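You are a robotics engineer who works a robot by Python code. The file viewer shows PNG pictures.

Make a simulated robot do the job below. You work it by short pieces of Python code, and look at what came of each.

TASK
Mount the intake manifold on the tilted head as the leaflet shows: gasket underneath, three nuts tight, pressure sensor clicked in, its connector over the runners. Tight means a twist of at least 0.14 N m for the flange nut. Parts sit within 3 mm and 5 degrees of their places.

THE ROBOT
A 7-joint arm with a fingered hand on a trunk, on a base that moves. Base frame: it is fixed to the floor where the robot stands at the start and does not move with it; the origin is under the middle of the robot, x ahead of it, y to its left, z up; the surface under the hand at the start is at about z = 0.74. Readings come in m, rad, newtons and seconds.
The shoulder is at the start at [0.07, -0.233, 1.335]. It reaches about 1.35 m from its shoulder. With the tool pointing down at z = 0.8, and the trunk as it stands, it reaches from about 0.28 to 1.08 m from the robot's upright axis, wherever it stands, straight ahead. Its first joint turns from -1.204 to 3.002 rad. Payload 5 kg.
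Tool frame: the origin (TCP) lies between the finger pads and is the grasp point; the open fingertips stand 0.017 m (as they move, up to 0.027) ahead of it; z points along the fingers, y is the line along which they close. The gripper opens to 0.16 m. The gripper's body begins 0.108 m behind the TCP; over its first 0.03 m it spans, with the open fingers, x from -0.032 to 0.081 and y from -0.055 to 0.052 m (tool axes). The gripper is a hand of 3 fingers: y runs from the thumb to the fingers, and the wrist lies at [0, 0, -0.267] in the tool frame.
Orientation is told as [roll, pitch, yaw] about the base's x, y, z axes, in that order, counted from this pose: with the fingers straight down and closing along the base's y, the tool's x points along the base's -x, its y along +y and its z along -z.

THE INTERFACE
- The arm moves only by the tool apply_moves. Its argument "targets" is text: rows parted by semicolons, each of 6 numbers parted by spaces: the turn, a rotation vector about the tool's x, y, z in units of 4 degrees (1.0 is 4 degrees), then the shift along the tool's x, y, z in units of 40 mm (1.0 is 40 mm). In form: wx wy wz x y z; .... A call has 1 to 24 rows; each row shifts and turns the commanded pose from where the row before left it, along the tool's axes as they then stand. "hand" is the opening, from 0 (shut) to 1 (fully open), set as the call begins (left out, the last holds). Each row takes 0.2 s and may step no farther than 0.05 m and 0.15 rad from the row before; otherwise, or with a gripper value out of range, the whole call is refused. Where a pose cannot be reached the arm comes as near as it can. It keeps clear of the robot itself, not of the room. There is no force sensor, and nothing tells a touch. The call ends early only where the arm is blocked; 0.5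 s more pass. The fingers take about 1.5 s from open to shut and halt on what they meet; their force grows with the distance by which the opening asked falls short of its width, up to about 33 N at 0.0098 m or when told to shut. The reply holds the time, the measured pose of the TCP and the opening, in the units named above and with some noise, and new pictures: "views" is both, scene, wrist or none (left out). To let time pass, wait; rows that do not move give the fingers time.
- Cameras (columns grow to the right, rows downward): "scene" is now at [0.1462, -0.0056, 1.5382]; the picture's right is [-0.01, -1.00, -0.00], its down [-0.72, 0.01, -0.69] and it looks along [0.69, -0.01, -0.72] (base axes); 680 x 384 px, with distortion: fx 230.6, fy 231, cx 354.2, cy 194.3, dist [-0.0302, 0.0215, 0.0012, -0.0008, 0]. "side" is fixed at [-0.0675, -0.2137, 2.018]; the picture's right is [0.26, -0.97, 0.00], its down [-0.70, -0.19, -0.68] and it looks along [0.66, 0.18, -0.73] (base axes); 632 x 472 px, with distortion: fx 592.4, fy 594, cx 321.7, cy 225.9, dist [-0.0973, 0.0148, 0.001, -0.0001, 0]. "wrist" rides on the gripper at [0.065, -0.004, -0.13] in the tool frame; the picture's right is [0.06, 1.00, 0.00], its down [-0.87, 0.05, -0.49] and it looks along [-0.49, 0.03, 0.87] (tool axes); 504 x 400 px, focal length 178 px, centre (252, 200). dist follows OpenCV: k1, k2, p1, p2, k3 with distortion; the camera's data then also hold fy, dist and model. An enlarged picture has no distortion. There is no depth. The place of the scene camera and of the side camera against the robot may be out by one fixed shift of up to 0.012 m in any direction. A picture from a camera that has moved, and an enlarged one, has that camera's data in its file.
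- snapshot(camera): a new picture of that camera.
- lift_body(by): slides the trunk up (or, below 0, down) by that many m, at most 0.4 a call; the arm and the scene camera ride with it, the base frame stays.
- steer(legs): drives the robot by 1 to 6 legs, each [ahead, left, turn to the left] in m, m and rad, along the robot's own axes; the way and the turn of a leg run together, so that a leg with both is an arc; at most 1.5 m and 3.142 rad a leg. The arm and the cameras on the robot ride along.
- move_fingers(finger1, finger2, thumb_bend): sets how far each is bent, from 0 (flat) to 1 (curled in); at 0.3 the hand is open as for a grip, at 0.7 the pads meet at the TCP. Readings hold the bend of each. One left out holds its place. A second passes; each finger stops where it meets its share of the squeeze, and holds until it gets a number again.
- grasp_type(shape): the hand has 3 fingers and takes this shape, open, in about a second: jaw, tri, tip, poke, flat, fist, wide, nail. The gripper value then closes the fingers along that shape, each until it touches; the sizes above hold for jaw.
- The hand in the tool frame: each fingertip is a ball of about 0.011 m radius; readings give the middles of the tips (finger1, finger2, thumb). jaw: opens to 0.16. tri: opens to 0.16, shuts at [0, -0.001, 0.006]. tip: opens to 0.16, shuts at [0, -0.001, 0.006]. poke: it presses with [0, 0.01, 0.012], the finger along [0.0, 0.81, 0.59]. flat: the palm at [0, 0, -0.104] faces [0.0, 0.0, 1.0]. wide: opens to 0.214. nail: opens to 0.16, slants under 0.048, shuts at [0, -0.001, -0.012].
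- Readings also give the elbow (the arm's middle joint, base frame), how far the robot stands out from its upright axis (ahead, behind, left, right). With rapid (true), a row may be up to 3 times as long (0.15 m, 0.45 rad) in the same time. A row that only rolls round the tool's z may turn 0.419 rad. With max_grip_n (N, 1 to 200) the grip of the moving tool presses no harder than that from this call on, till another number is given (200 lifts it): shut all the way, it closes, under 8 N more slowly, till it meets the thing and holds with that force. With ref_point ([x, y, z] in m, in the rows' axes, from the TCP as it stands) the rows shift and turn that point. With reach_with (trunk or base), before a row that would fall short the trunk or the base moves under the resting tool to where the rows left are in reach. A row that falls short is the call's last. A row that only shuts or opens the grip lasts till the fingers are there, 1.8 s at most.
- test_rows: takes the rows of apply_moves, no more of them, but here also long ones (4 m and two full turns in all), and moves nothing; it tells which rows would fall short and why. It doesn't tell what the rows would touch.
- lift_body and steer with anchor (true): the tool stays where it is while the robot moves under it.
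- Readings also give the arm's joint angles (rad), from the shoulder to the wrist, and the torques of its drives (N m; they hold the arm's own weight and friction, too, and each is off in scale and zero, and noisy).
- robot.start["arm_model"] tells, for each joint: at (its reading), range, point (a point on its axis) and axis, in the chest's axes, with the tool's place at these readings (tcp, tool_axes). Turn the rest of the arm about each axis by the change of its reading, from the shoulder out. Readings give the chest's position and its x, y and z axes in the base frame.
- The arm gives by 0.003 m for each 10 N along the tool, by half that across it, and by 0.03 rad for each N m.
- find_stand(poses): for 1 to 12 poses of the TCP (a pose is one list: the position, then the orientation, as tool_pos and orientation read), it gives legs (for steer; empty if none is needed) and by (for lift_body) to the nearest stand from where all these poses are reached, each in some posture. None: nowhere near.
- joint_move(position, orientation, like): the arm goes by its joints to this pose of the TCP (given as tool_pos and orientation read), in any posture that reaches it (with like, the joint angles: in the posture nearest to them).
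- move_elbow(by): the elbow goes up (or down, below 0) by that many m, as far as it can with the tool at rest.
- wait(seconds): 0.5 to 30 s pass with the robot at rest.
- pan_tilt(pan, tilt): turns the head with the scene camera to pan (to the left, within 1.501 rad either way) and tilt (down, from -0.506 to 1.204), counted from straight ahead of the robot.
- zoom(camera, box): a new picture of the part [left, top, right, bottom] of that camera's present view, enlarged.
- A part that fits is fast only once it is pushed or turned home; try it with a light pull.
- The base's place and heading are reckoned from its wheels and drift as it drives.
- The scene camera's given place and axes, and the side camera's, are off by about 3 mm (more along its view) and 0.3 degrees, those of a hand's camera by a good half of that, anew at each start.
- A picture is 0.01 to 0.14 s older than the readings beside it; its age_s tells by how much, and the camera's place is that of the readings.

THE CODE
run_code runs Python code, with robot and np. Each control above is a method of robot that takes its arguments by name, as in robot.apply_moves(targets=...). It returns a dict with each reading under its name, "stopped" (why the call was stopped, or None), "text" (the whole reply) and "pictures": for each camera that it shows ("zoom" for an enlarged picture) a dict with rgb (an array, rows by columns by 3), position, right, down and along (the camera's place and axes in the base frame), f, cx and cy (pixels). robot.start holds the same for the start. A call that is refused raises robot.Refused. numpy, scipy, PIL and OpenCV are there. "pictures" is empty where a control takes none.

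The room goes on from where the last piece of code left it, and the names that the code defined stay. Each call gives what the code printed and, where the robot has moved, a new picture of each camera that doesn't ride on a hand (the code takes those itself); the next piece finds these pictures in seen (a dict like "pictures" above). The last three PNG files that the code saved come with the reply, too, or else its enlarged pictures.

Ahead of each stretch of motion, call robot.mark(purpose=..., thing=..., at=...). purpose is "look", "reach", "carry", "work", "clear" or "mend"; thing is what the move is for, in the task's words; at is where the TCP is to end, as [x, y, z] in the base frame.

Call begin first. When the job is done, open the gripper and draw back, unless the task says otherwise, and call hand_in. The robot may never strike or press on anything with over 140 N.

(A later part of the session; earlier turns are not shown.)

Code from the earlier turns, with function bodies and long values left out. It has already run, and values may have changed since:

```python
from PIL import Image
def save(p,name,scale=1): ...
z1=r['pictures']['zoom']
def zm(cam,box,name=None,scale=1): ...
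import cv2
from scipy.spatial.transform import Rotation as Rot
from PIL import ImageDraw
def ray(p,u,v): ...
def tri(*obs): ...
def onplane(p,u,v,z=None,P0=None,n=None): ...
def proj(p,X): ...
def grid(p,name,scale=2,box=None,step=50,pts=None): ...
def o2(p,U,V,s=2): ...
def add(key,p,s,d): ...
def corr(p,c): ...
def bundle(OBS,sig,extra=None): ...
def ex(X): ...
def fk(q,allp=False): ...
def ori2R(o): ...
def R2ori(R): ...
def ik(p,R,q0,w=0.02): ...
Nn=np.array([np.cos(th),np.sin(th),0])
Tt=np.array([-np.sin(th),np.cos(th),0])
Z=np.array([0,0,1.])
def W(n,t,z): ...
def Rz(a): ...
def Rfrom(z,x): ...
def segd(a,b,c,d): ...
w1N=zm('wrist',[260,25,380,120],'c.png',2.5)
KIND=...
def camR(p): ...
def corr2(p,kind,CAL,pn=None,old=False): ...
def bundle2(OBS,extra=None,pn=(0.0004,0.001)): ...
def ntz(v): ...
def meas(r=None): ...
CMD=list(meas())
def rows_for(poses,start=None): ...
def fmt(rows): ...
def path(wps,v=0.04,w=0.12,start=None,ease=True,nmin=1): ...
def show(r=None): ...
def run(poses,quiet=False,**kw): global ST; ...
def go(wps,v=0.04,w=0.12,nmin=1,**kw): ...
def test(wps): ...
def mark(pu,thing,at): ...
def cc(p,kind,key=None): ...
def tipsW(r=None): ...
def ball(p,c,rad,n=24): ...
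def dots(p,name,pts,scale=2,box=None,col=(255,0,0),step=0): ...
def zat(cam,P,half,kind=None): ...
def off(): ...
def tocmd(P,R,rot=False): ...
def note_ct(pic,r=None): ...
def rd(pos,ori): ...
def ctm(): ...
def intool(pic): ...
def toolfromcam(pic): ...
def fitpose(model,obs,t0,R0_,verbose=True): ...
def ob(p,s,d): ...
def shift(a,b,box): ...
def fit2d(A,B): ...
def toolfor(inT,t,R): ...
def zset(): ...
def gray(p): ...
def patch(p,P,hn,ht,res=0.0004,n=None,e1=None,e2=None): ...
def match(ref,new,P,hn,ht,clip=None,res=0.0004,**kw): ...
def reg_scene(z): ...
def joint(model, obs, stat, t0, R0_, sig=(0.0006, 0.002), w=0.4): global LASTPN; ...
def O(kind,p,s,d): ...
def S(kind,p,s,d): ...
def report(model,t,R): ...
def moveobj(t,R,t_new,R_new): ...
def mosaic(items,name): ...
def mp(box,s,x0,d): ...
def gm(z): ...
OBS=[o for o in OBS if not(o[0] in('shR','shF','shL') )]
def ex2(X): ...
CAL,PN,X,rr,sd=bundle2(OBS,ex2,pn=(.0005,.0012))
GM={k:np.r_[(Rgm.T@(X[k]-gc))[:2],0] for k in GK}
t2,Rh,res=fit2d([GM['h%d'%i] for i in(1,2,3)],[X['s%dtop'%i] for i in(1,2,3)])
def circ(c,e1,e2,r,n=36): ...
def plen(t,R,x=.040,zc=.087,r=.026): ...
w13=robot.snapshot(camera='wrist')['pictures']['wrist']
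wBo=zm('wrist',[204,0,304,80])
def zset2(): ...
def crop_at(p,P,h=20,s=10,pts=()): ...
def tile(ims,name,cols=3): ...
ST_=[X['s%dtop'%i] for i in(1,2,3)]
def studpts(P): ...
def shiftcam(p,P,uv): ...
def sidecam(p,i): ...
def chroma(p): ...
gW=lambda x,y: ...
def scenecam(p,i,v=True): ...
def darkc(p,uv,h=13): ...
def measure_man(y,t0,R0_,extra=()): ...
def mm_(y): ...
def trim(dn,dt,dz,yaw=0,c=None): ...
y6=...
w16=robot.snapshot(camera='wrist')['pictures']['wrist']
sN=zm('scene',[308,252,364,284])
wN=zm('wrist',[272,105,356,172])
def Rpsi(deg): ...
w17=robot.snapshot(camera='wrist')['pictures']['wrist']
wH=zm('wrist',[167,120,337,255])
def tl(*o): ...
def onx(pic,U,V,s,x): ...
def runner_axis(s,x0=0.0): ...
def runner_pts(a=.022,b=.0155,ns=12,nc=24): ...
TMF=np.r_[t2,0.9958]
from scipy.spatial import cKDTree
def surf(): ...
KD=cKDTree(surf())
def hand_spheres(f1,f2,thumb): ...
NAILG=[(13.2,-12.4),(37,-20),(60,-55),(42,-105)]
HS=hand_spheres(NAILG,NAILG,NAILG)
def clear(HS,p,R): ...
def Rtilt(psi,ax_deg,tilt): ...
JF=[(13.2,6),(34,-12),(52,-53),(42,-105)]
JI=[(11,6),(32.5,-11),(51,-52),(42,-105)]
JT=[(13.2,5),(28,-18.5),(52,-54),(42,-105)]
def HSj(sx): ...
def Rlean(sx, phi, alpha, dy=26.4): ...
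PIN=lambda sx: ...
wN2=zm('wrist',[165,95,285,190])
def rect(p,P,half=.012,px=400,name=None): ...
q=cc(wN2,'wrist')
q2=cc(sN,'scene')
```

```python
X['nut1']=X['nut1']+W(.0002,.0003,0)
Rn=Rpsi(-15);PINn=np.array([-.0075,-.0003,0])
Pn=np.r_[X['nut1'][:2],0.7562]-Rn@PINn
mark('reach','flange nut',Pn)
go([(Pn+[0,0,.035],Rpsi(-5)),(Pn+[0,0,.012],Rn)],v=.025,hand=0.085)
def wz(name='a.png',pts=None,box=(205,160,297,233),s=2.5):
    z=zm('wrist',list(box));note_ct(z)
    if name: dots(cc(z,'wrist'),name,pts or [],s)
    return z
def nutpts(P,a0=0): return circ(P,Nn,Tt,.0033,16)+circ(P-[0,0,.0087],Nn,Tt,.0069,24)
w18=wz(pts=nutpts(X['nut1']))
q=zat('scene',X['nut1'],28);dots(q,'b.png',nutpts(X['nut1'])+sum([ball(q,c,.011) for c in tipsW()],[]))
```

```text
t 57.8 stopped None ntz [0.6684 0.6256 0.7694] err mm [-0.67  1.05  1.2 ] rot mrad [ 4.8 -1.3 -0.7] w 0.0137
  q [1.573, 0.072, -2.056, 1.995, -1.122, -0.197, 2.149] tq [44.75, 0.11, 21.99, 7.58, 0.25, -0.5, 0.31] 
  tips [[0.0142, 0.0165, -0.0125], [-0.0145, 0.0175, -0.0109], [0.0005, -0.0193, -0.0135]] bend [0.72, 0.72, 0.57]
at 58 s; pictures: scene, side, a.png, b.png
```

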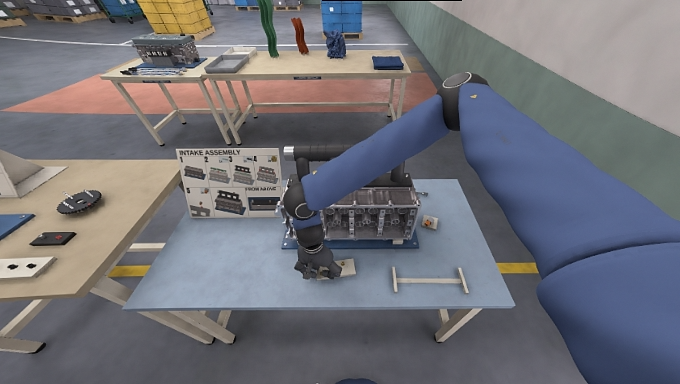

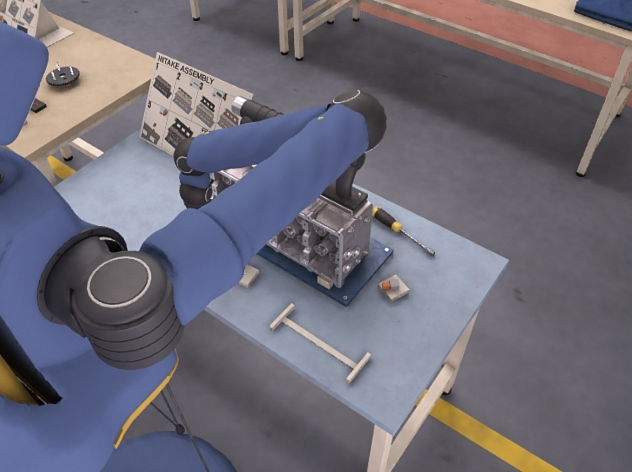

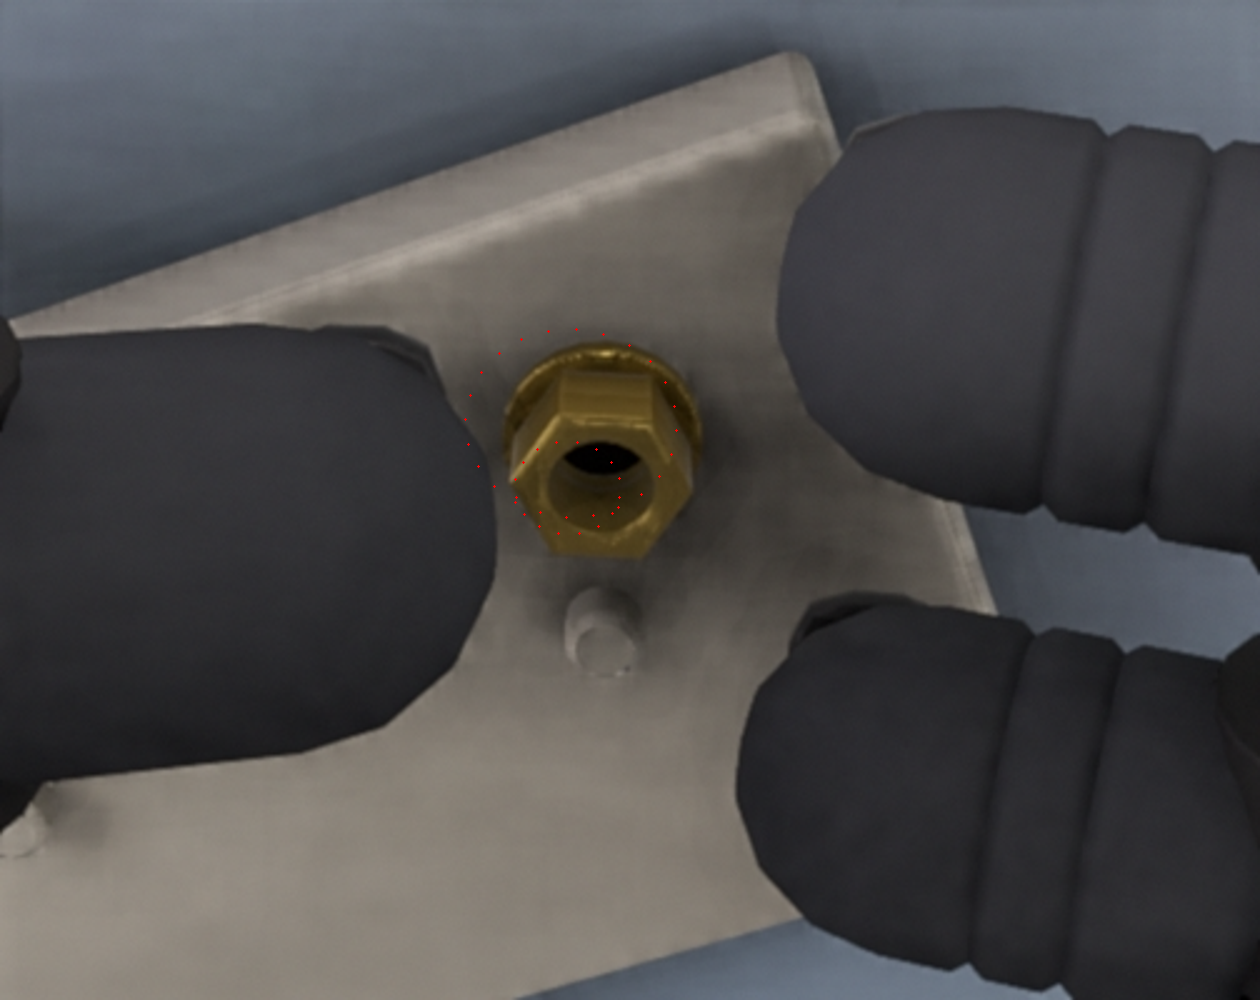

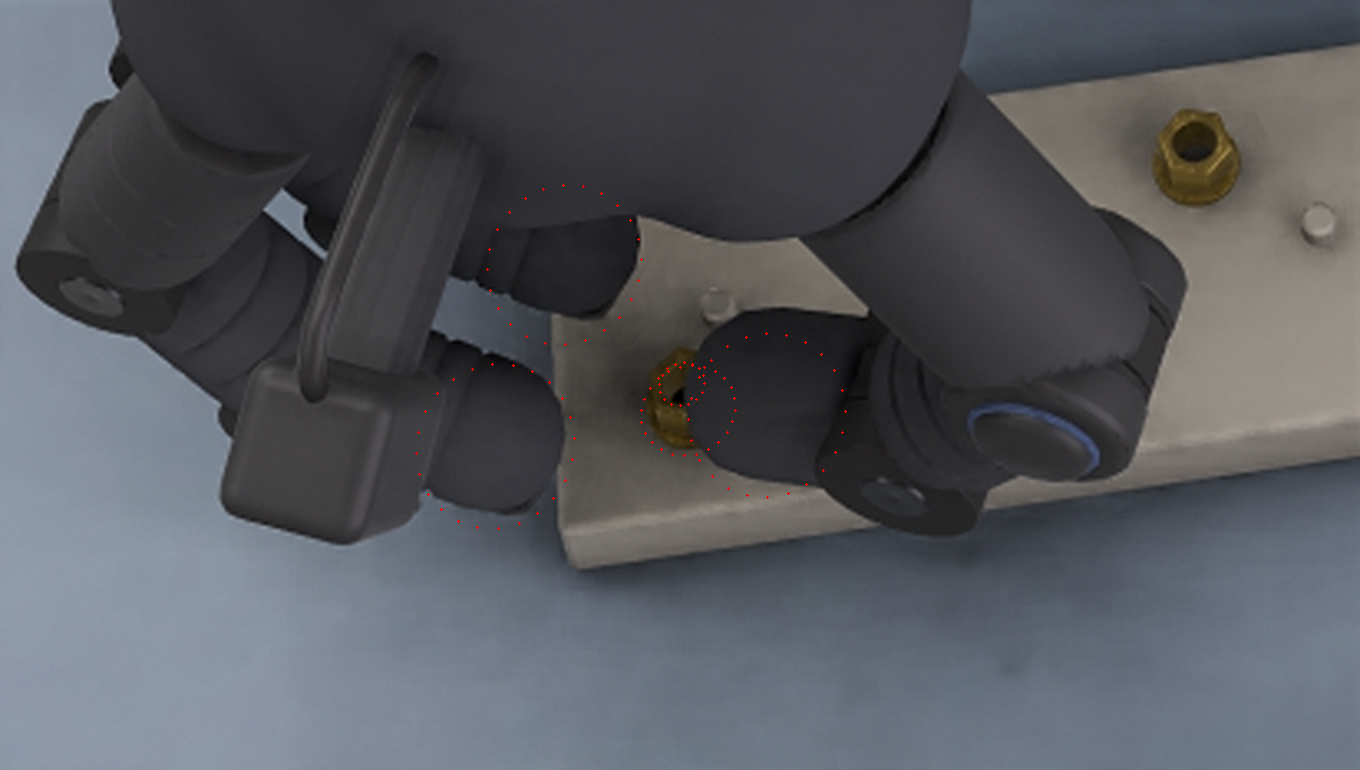

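```python
def tool_ray(pic,U,V,s,ztool): return onplane(intool(pic),(U+.5)/s-.5,(V+.5)/s-.5,z=ztool)
zc=(meas()[0][2]+toolfromcam(w18)[0][2]+CMD[0][2]+.001)/3;print(zc)
a=tool_ray(w18,601,486,2.5,zc-0.7643);print(a)
e=a[:2]-[-.0073,-.0008];d=CMD[1]@np.r_[e,0];print(ntz(d))
go([(CMD[0]+d+[0,0,-.004],CMD[1]),(CMD[0]+d+[0,0,0.7562-zc],CMD[1])],v=.005)
w19=wz()
```

```text
0.7690916026877459
[-0.0065 -0.0017  0.0048]
[-0.001  -0.0007  0.    ]
t 59.0 stopped None ntz [0.6671 0.6236 0.7549] err mm [-0.92 -0.26 -0.41] rot mrad [ 4.8 -1.3  0.3] w 0.0137
  q [1.553, 0.073, -2.068, 1.986, -1.114, -0.216, 2.136] tq [44.05, 0.8, 22.05, 8.87, 0.36, -0.64, 0.44] 
  tips [[0.0142, 0.0165, -0.0125], [-0.0145, 0.0175, -0.0109], [0.0005, -0.0193, -0.0135]] bend [0.72, 0.72, 0.57]
at 59 s; pictures: scene, side, a.png
```

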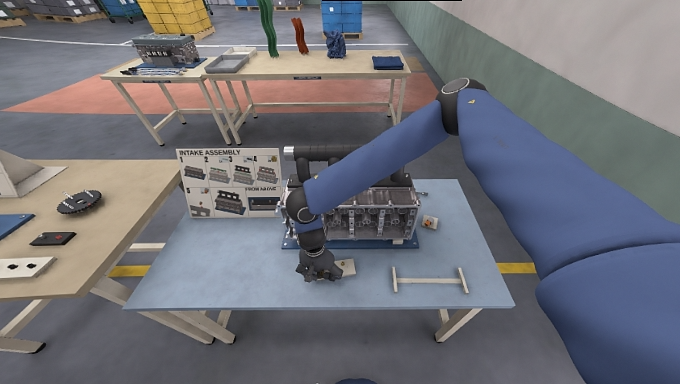

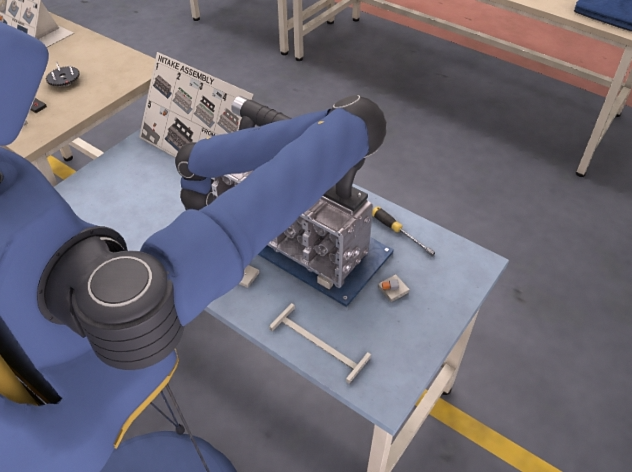

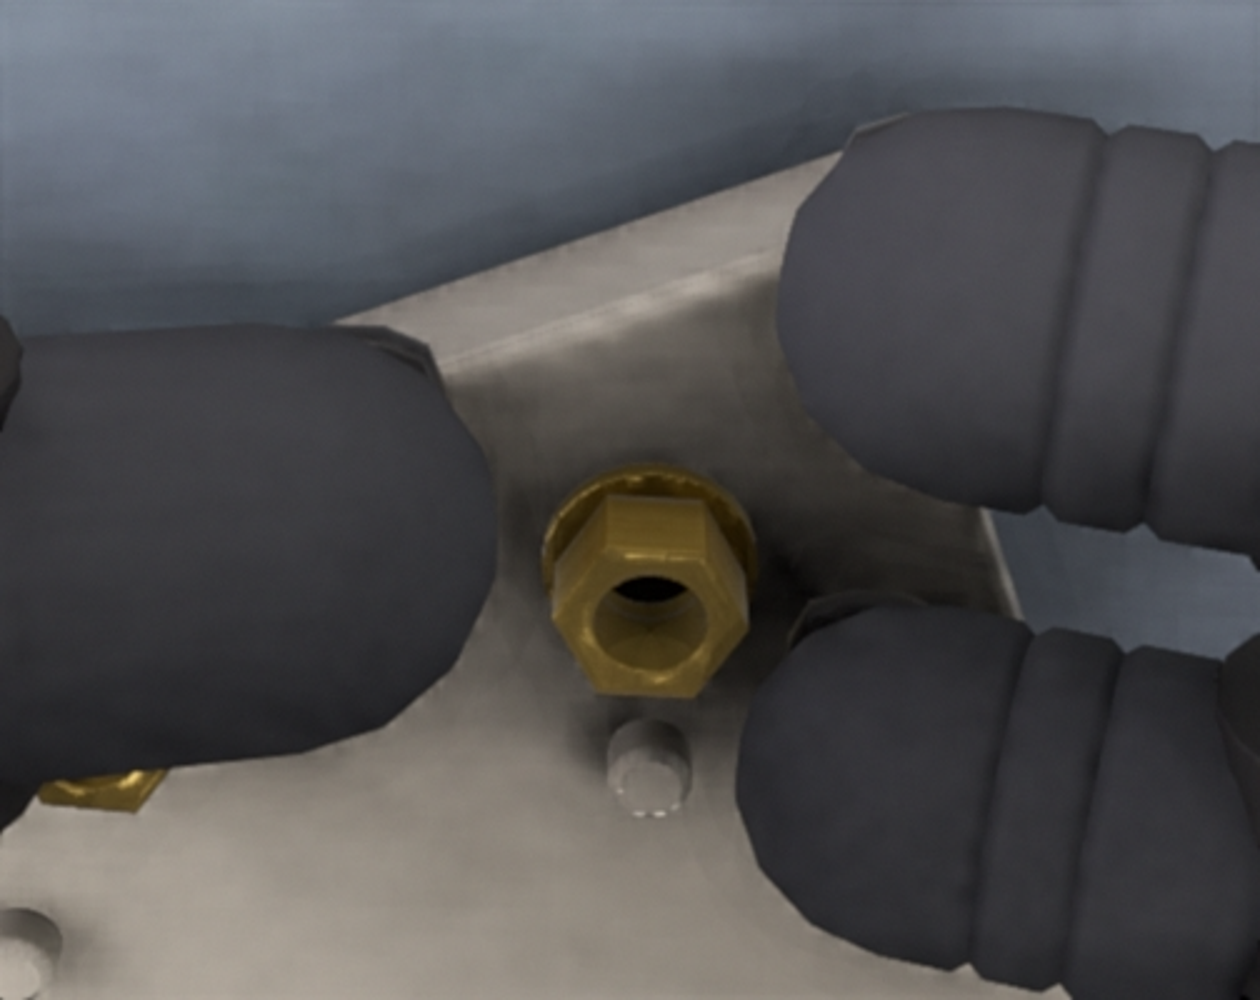

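```python
zc=(meas()[0][2]+toolfromcam(w19)[0][2])/2;print(zc)
a=tool_ray(w19,650,622,2.5,zc-0.7643);print(a)
e=a[:2]-[-.0073,-.0008];d=CMD[1]@np.r_[e,0]*.6;print(ntz(d))
run([(CMD[0]+d+[0,0,-.0008],CMD[1])],views='none')
w20=wz('a.png')
run([tuple(CMD)],hand=0.0,max_grip_n=5)
w21=wz('b.png')
```

```text
0.7553533393932582
[-0.008   0.0015 -0.0089]
[0.0008 0.0012 0.    ]
t 59.4 stopped None ntz [0.6679 0.6258 0.7551] err mm [-0.9   0.72  0.59] rot mrad [ 4.8 -1.3  0.3] w 0.0137
  q [1.552, 0.07, -2.068, 1.981, -1.114, -0.215, 2.135] tq [44.83, 0.66, 21.16, 7.25, 0.16, -0.66, 0.54] 
  tips [[0.0142, 0.0165, -0.0125], [-0.0145, 0.0175, -0.0109], [0.0005, -0.0193, -0.0135]] bend [0.72, 0.72, 0.57]
t 60.5 stopped None ntz [0.668  0.6257 0.7552] err mm [-0.86  0.62  0.69] rot mrad [ 4.8 -1.3  0.3] w 0.0021
  q [1.552, 0.072, -2.068, 1.981, -1.114, -0.216, 2.135] tq [43.24, 0.28, 20.66, 7.37, 0.3, -0.67, 0.4] 
  tips [[0.015, 0.0088, -0.0128], [-0.0157, 0.0118, -0.0111], [-0.0009, -0.0144, -0.0129]] bend [0.75, 0.74, 0.6]
at 61 s; pictures: scene, side, a.png, b.png
```

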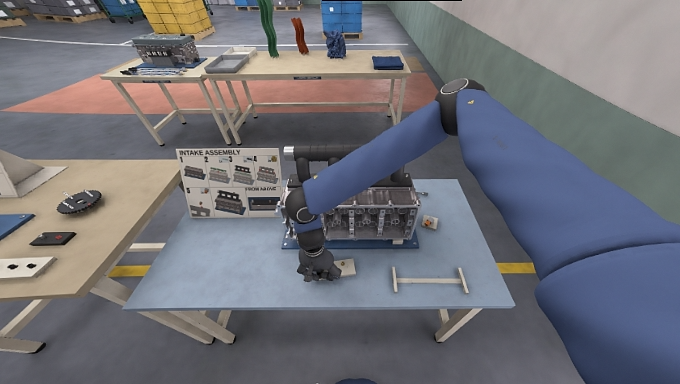

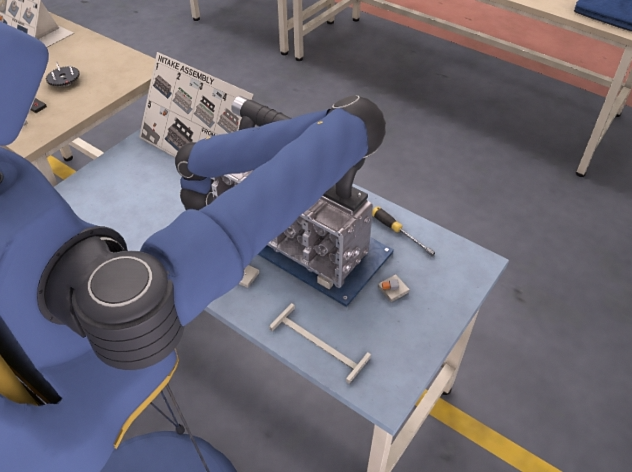

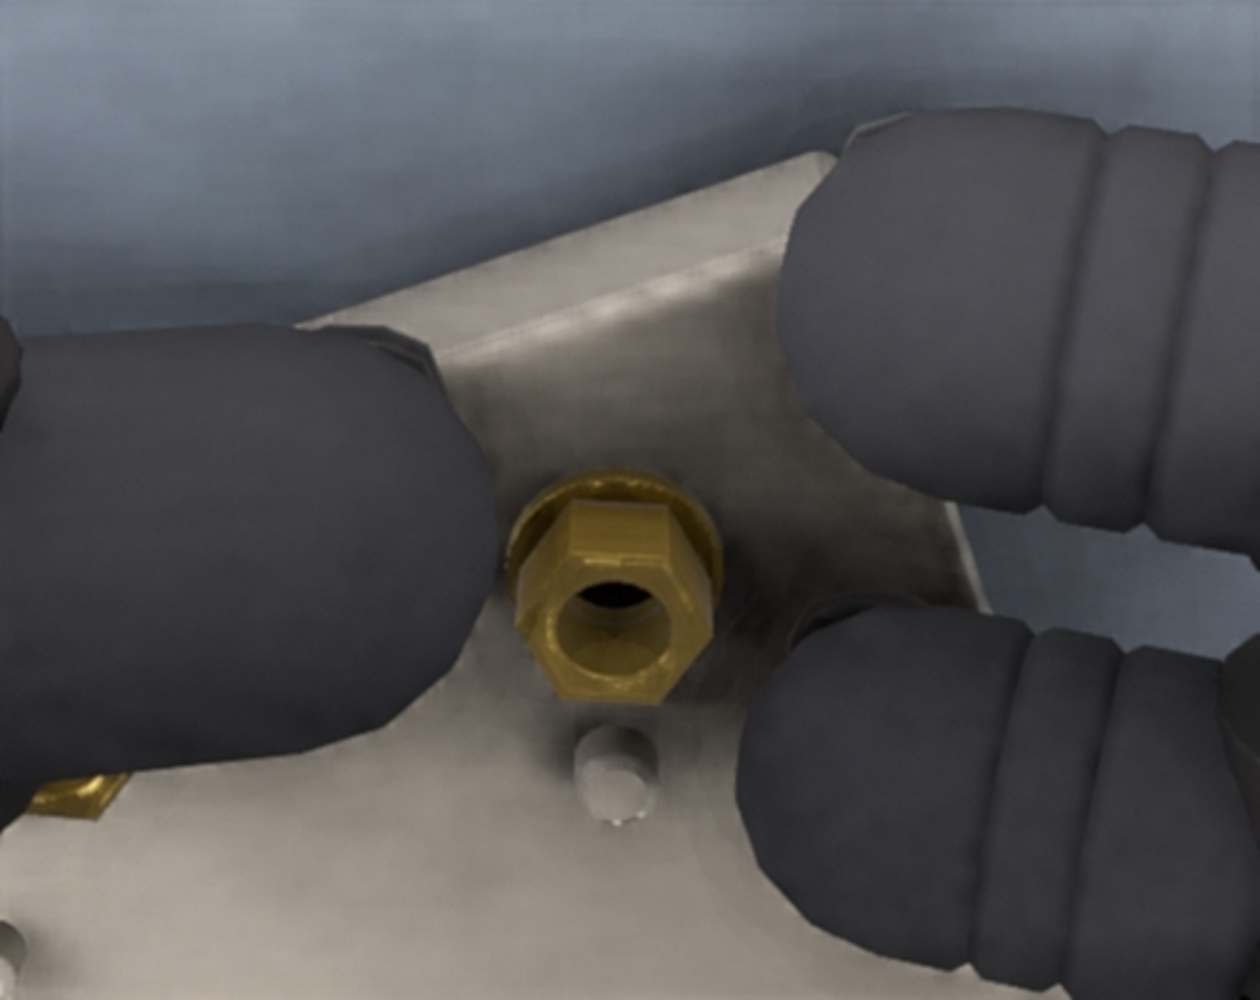

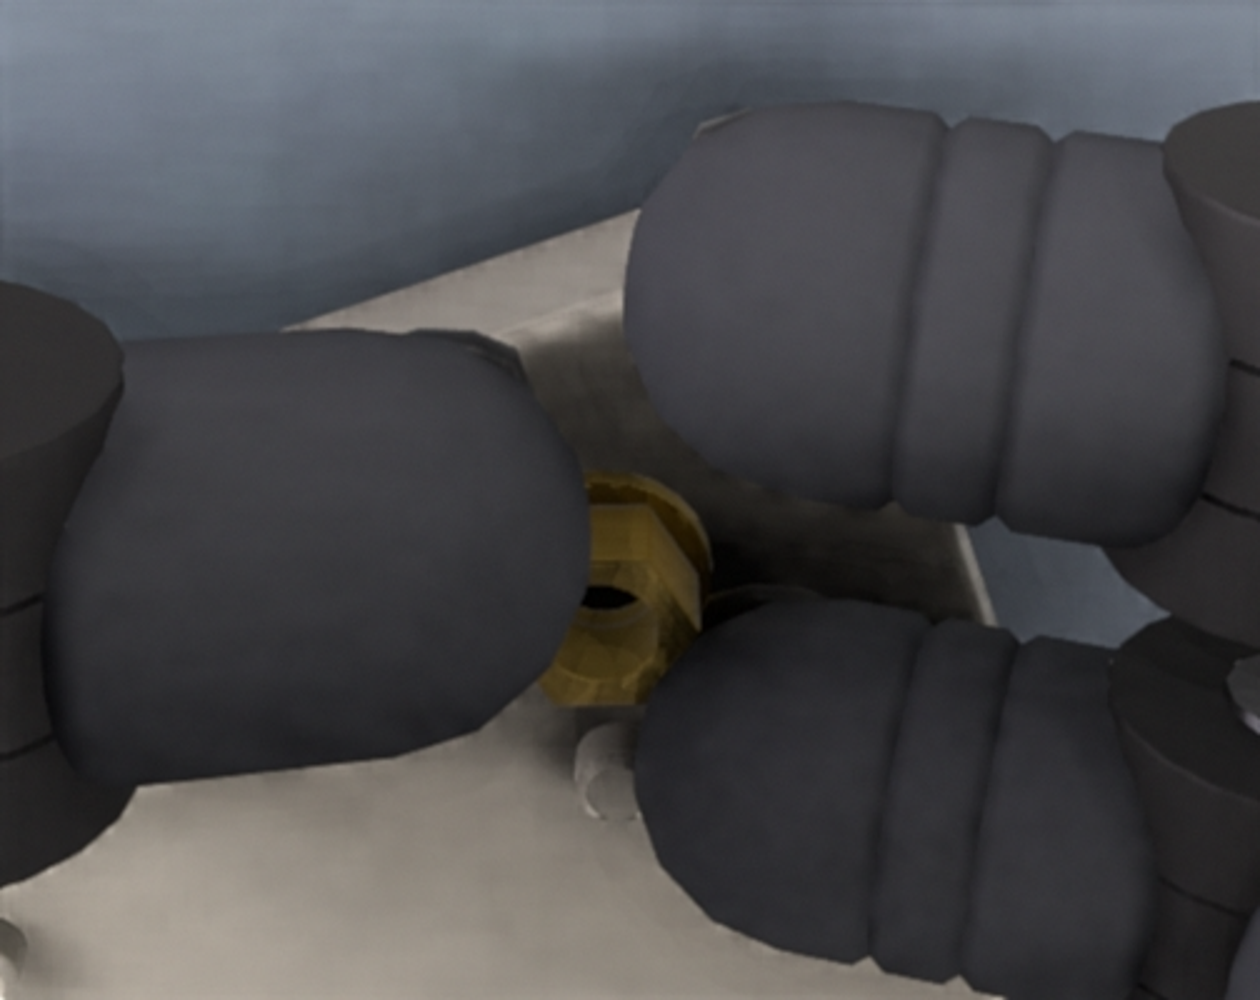

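```python
mark('carry','flange nut',ST_[0])
run([(CMD[0]+[0,0,a],CMD[1]) for a in(.004,.011,.019,.027)],views='none')
w22=wz('a.png')
```

```text
t 61.7 stopped None ntz [0.6702 0.6252 0.7823] err mm [1.37 0.07 0.79] rot mrad [ 5.3 -3.5  0.3] w 0.0006
  q [1.59, 0.075, -2.047, 2.011, -1.127, -0.187, 2.159] tq [43.57, 0.33, 20.45, 7.58, 0.12, -0.48, 0.36] 
  tips [[0.0148, 0.008, -0.0132], [-0.0157, 0.0118, -0.0111], [-0.0003, -0.0125, -0.0129]] bend [0.75, 0.74, 0.85]
at 62 s; pictures: scene, side, a.png
```

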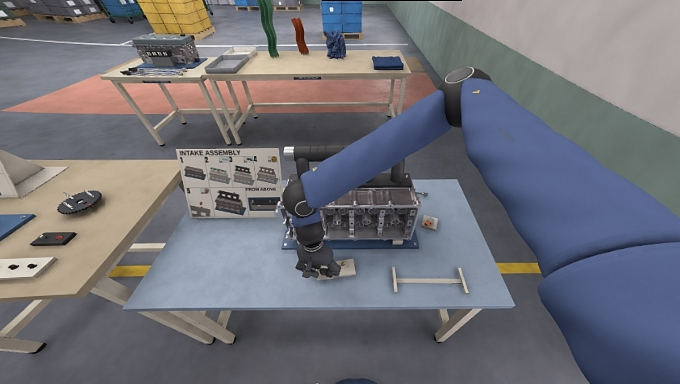

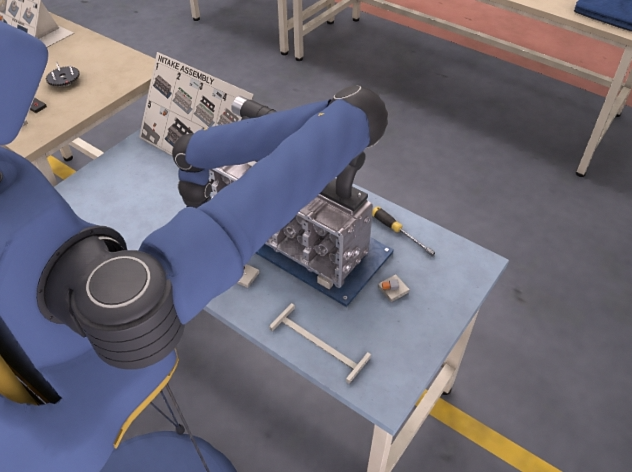

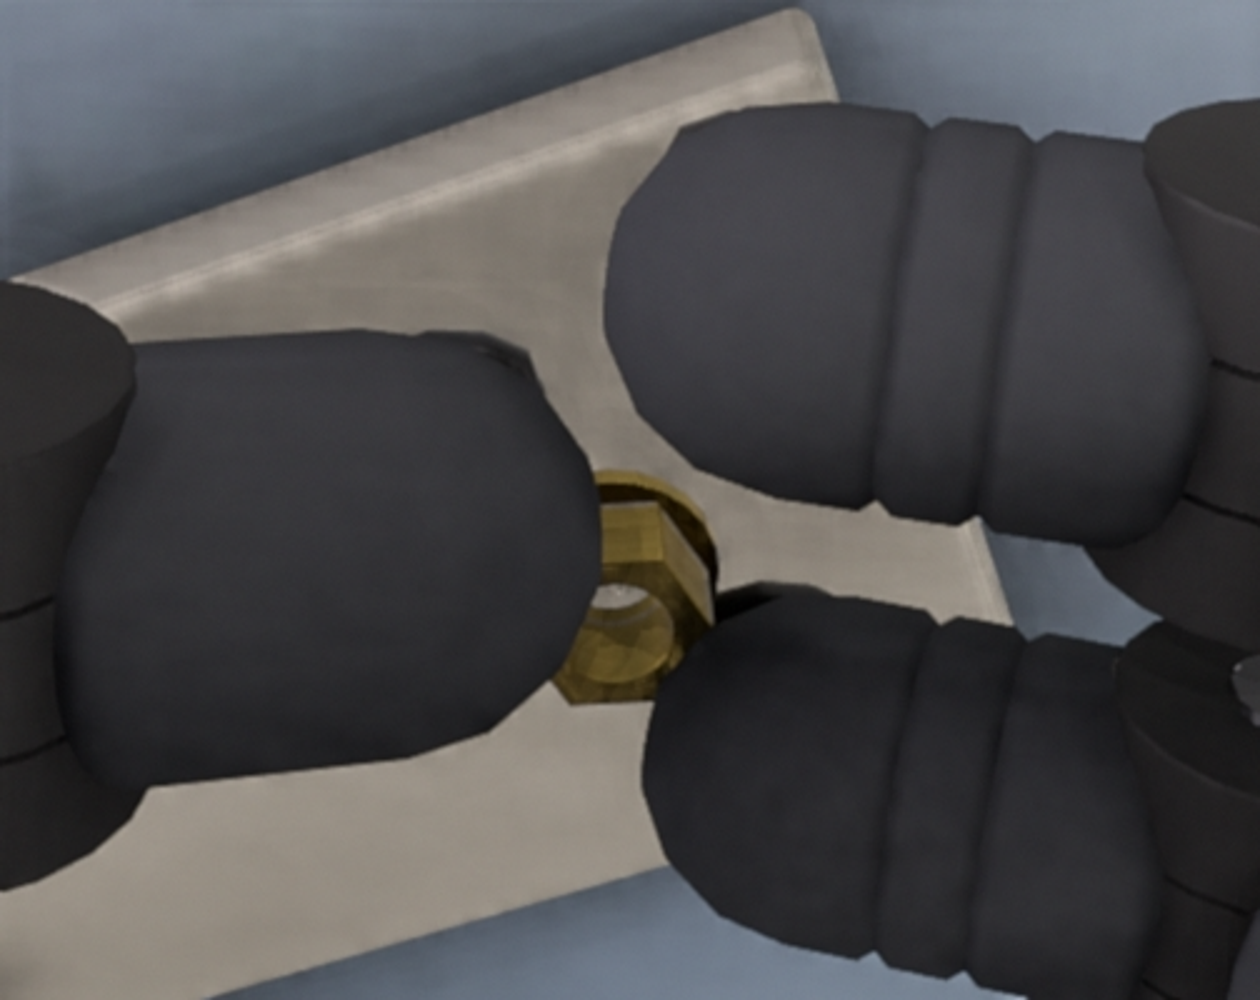

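```python
NT=tool_ray(w22,617,628,2.5,-.0089);NB=NT+[0,0,.0087];print(NT)
def pathclear(HS,poses):
    out=[];prev=tuple(CMD)
    for p,R in poses:
        out.append(min(clear(HS,prev[0]+(p-prev[0])*s,R) for s in(.25,.5,.75,1))*1e3);prev=(p,R)
    return np.round(out,1)
for psi in(-25,-30,-35):
    R1=Rpsi(psi);print(psi,[round(clear(HS,ST_[0]+[0,0,h]-R1@NB,R1)*1e3,1) for h in(-.01,-.005,0,.01,.02,.03,.05)])
R1=Rpsi(-29);P1=ST_[0]-R1@NB
wps=[(W(.685,.66,.93),Rpsi(-20)),(W(.76,.73,1.05),Rpsi(-26)),(P1+W(-.03,.015,.035),R1),(P1+[0,0,.012],R1)]
print(pathclear(HS,path(wps,.03)));test(wps)
```

```text
[-0.0085 -0.0003 -0.0089]
-25 [np.float64(1.3), np.float64(5.8), np.float64(6.4), np.float64(8.1), np.float64(10.3), np.float64(9.2), np.float64(2.4)]
-30 [np.float64(1.3), np.float64(6.3), np.float64(9.5), np.float64(11.1), np.float64(11.1), np.float64(6.4), np.float64(0.2)]
-35 [np.float64(1.3), np.float64(6.3), np.float64(8.6), np.float64(11.3), np.float64(8.5), np.float64(3.5), np.float64(-2.1)]
[91.8 79.9 74.4 74.1 70.8 61.5 58.3 55.6 54.5 58.7 66.2 64.6 62.8 54.3 33.3 19.5 10.9]
13 every row is in reach
fingertips at the last pose, as now bent (base frame): [[1.083, 0.383, 1.031], [1.106, 0.363, 1.029], [1.077, 0.358, 1.031]]
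at 62 s; pictures: scene, side
```

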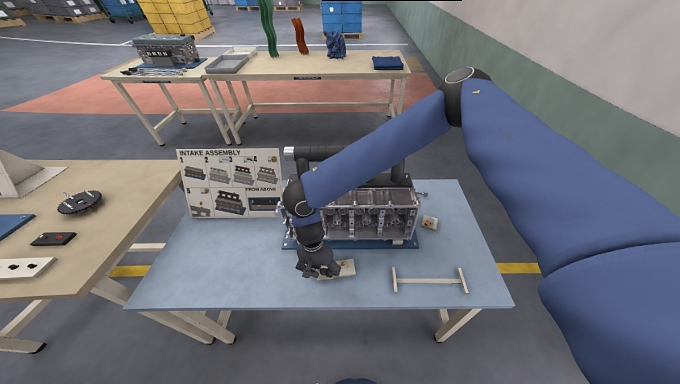

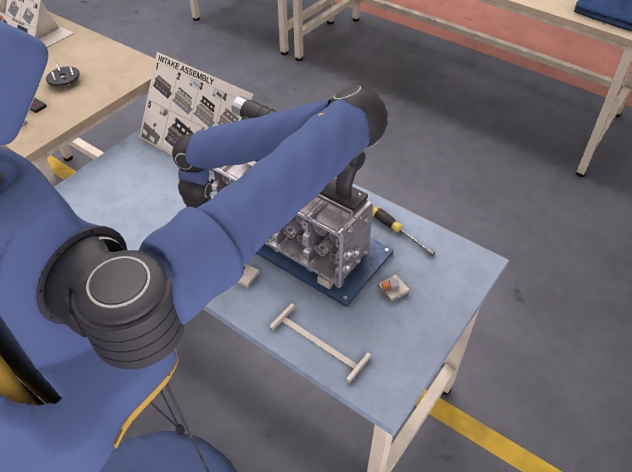

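```python
LF,e=tri(o2(cc(y6['all'],'scene'),190,405),o2(cc(z1,'side','side'),512,183,1));print('leaflet top right',ntz(LF),e)
assert LF@Nn>1.03
go(wps,v=.03)
w23=wz('a.png',studpts(ST_[0])[:28])
q=zat('scene',ST_[0],28);dots(q,'b.png',studpts(ST_[0])[:28])
q=zat('side',ST_[0],45);dots(q,'c.png',studpts(ST_[0])[:28])
```

```text
leaflet top right [1.0907 0.8089 1.0055] [0.0007 0.0007]
t 65.5 stopped None ntz [0.8888 0.7251 1.0194] err mm [-1.19 -0.18  1.72] rot mrad [ 2.2 -0.1  0.7] w 0.0006
  q [1.906, -0.028, -1.927, 1.543, -1.213, 0.337, 2.087] tq [50.78, 7.84, 21.05, -0.65, 0.23, -0.52, 0.37] 
  tips [[0.0148, 0.008, -0.0132], [-0.0157, 0.0118, -0.0111], [-0.0001, -0.0148, -0.0134]] bend [0.75, 0.74, 0.61]
at 65 s; pictures: scene, side, a.png, b.png, c.png
```

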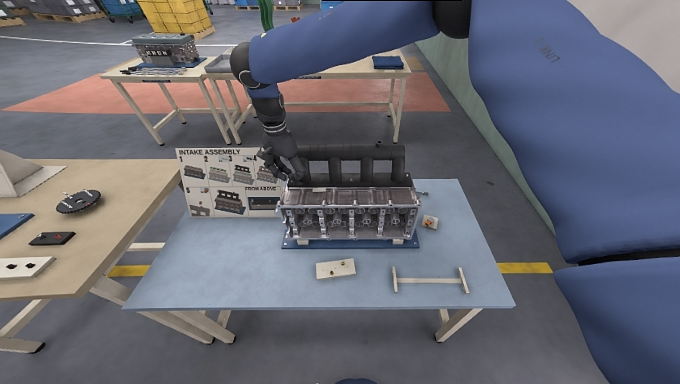

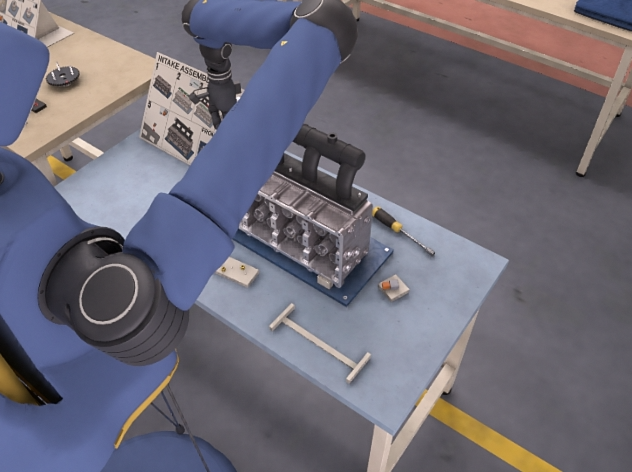

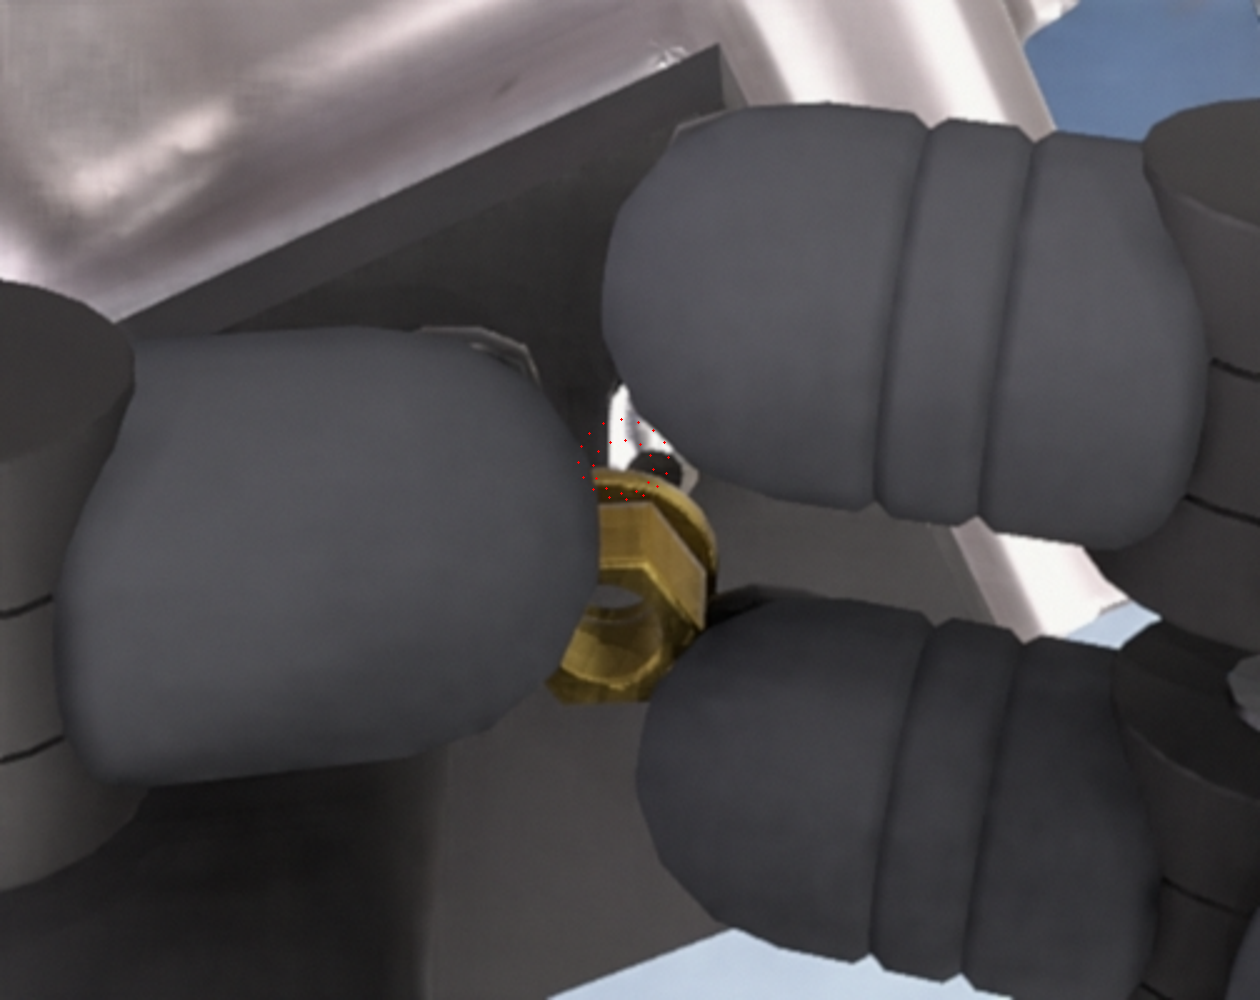

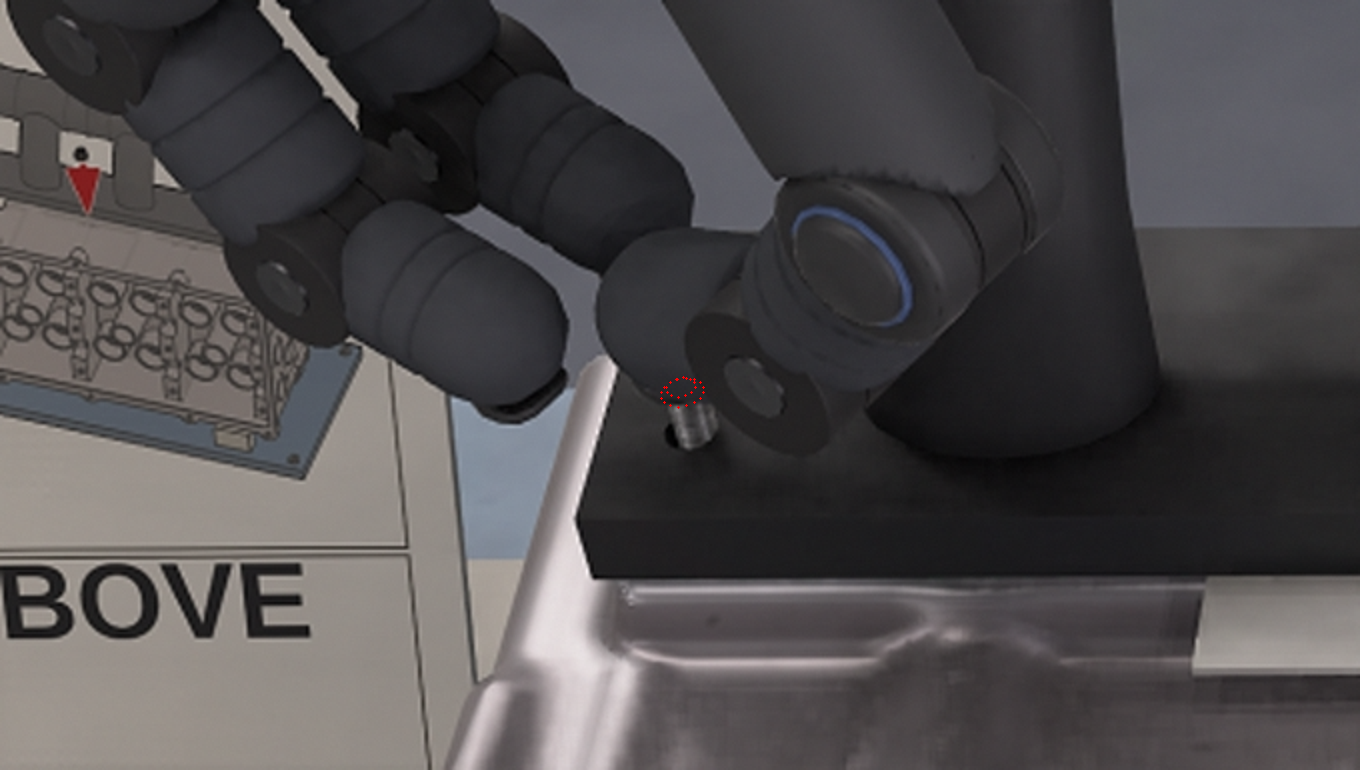

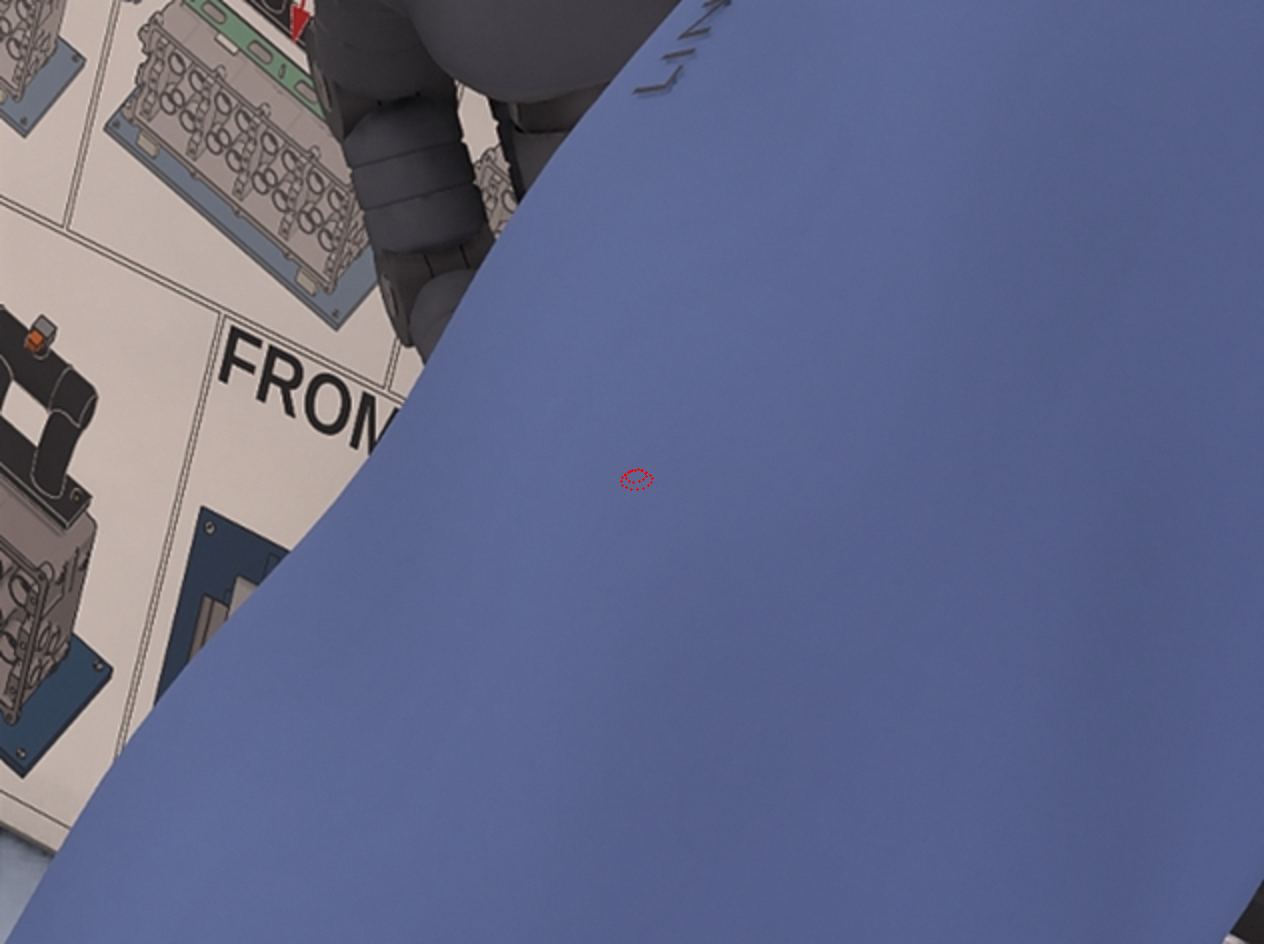

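```python
for k in(13,16,17,18,19,23): KIND['wrist%d'%k]=('wrist',False)
KIND['scene16']=('scene',False);KIND['scene13']=('scene',False)
add('wrist17',wH,2.5,{'nut3':(150,126),'nut2':(485,157),'nut1':(635,315),'pin2':(348,173),'pin1':(563,347),'trNL':(778,302),'trFL':(566,532)})
add('wrist17',w17,2.5,{'psNL':(646,665)})
add('wrist18',w18,2.5,{'nut1':(601,486),'pin1':(605,652)});add('wrist19',w19,2.5,{'nut1':(650,622),'pin1':(649,786)})
add('wrist23',w23,2.5,{'s1top':(656,476)})
add('scene16',sN,2,{'nut1':(327,496),'nut2':(567,483),'nut3':(831,258),'pin1':(361,418),'pin2':(659,377),'pin3':(955,336)})
add('scene16',y6['all'],2,{'s1top':(271,610),'s2top':(653,612),'s3top':(1010,576)})
add('wrist13',wBo,2,{'boss':(503,406)});add('wrist13',w13,2.5,{'mh2':(712,368),'platescrew':(1199,37),'psFR':(984,463)})
add('wrist16',wN,2,{'nut3':(449,323),'nut2':(554,494),'nut1':(526,628),'pin3':(503,241),'pin2':(485,433),'pin1':(470,608),'trNR':(636,115),'trNL':(570,686),'trFL':(350,705)})
add('wrist16',w16,2,{'s2top':(497,263)})
add('wrist1',w1N,2.5,{'pin1':(606,331),'pin2':(409,350),'pin3':(216,367)})
CAL2,PN2,X2,rr,sd=bundle2(OBS,ex2,pn=(.0006,.0015))
print(CAL2,sd[:6]);print({k:np.round(v*1e3,1) for k,v in PN2.items()})
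for k in 's1top s2top s3top nut1 nut2 nut3 pin1 pin2 pin3 trNL boss dshaft dtip'.split(): print(k,ntz(X2[k]),np.round(ntz(X2[k]-X[k])*1e3,1))
```

```text
{'wrist': array([ 0.0011, -0.0001,  0.0007, -0.0031, -0.003 ,  0.0031]), 'scene': array([-0.0033, -0.0046,  0.0005, -0.0031, -0.0029,  0.0026]), 'side': array([-0.0005, -0.0023,  0.008 , -0.0021, -0.0015, -0.0005]), 'drift': array([-0.0031, -0.0084,  0.0091])} [0.0004 0.001  0.0017 0.0012 0.0012 0.0012]
{'scene': array([ 0.3, -0.2, -0.3,  0.2, -0.9, -0.8]), 'side': array([ 0. ,  0. , -0. ,  0. ,  0.1,  0.1]), 'wrist': array([-0.4,  0.2,  0. ,  0.8,  1.3,  0.2]), 'scene2': array([-0.3, -0.1,  0.2,  0.4,  0.1,  0.7]), 'wrist1': array([ 0.7,  0.2,  0.8,  0.2, -0.5,  1. ]), 'wrist2': array([-0. ,  0.2, -1.2, -1.3, -0.1, -2.6]), 'scene3': array([ 0.2, -0.3, -0.4,  0.4, -0.1, -0. ]), 'wrist3': array([-0.5, -0.6,  0.1,  0.7, -0.3,  0.8]), 'wrist11': array([ 0.1, -0.7, -0.1, -0.3, -0.1, -0.7]), 'scene11': array([ 0.1,  0.9,  0. , -0.4,  0.4, -0.2]), 'wrist17': array([ 0.3, -0. ,  0.2, -0.2, -0.4,  2.8]), 'wrist18': array([ 0. , -0.5, -0.2, -0.1,  0.4, -0.4]), 'wrist19': array([-0.3, -0.1, -0.1, -0.1,  0.2, -0.1]), 'wrist23': array([-0.2, -0.2,  0. , -0.1,  0.1, -0.1]), 'scene16': array([-0.2,  0.1,  0.5, -0. ,  0.4,  0.3]), 'wrist13': array([ 0.1,  0.4,  0.1,  0. , -1. , -0.6]), 'wrist16': array([ 0.1,  0.7,  0. ,  0.9, -0. , -0.5])}
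s1top [0.8991 0.7214 1.0051] [ 1.8  0.5 -0.8]
s2top [0.8968 0.5156 1.0051] [ 1.2  0.1 -0.8]
s3top [0.923  0.3188 1.0051] [ 0.8 -0.2 -0.8]
nut1 [0.6774 0.6231 0.763 ] [ 1.2  0.8 -1.3]
nut2 [0.6788 0.5881 0.7631] [ 1.2  0.8 -1. ]
nut3 [0.7149 0.5499 0.7628] [ 1.1  0.7 -1.2]
pin1 [0.692  0.6201 0.7584] [ 1.3  1.  -1.1]
pin2 [0.6983 0.5756 0.7577] [ 1.   1.1 -1.8]
pin3 [0.7045 0.5311 0.7579] [ 1.   0.6 -1.6]
trNL [0.659  0.6399 0.7548] [ 1.2  0.9 -1. ]
boss [0.8607 0.0239 0.8766] [ 0.3 -0.4 -1.3]
dshaft [1.0921 0.2766 0.7566] [ 1.1 -0.4 -1.2]
dtip [1.0734 0.1553 0.7487] [ 0.8 -0.5 -1.3]
at 65 s; pictures: none, as the robot has not moved
```

```python
CAL1,X1,ST1=CAL,X,ST_
CAL,PN,X=CAL2,PN2,X2
ST_=[X['s%dtop'%i] for i in(1,2,3)]
t2,Rh,res=fit2d([GM['h%d'%i] for i in(1,2,3)],ST_);TMF=np.r_[t2,0.995]
def tcp_est(pic): return (meas()[0]+toolfromcam(pic)[0])/2
NT=tool_ray(w23,612,630,2.5,-.0080);NB=NT+[0,0,.0087]
h=tcp_est(w23)[2]-ST_[0][2];a=tool_ray(w23,656,476,2.5,h);print(NB,a,h)
d=CMD[1]@(a-NB);print(ntz(d))
go([(CMD[0]+d*[1,1,0]+[0,0,-.003],CMD[1]),(CMD[0]+d+[0,0,.005],CMD[1])],v=.004)
w24=wz('a.png');sq=zat('scene',ST_[0],28);dots(sq,'b.png',studpts(ST_[0])[:28])
```

```text
[-0.0094 -0.0011  0.0007] [-0.0109  0.0016  0.0142] 0.014226511231315353
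[ 0.0026  0.0017 -0.0135]
t 66.4 stopped None ntz [0.8919 0.728  1.0098] err mm [-0.69  1.03  0.65] rot mrad [ 1.2 -4.1  1.7] w 0.0006
  q [1.894, -0.037, -1.934, 1.531, -1.21, 0.328, 2.084] tq [50.63, 8.4, 21.42, -0.73, 0.31, -0.68, 0.39] 
  tips [[0.0148, 0.008, -0.0132], [-0.0157, 0.0118, -0.0111], [-0.0001, -0.0148, -0.0134]] bend [0.75, 0.74, 0.61]
at 66 s; pictures: scene, side, a.png, b.png
```

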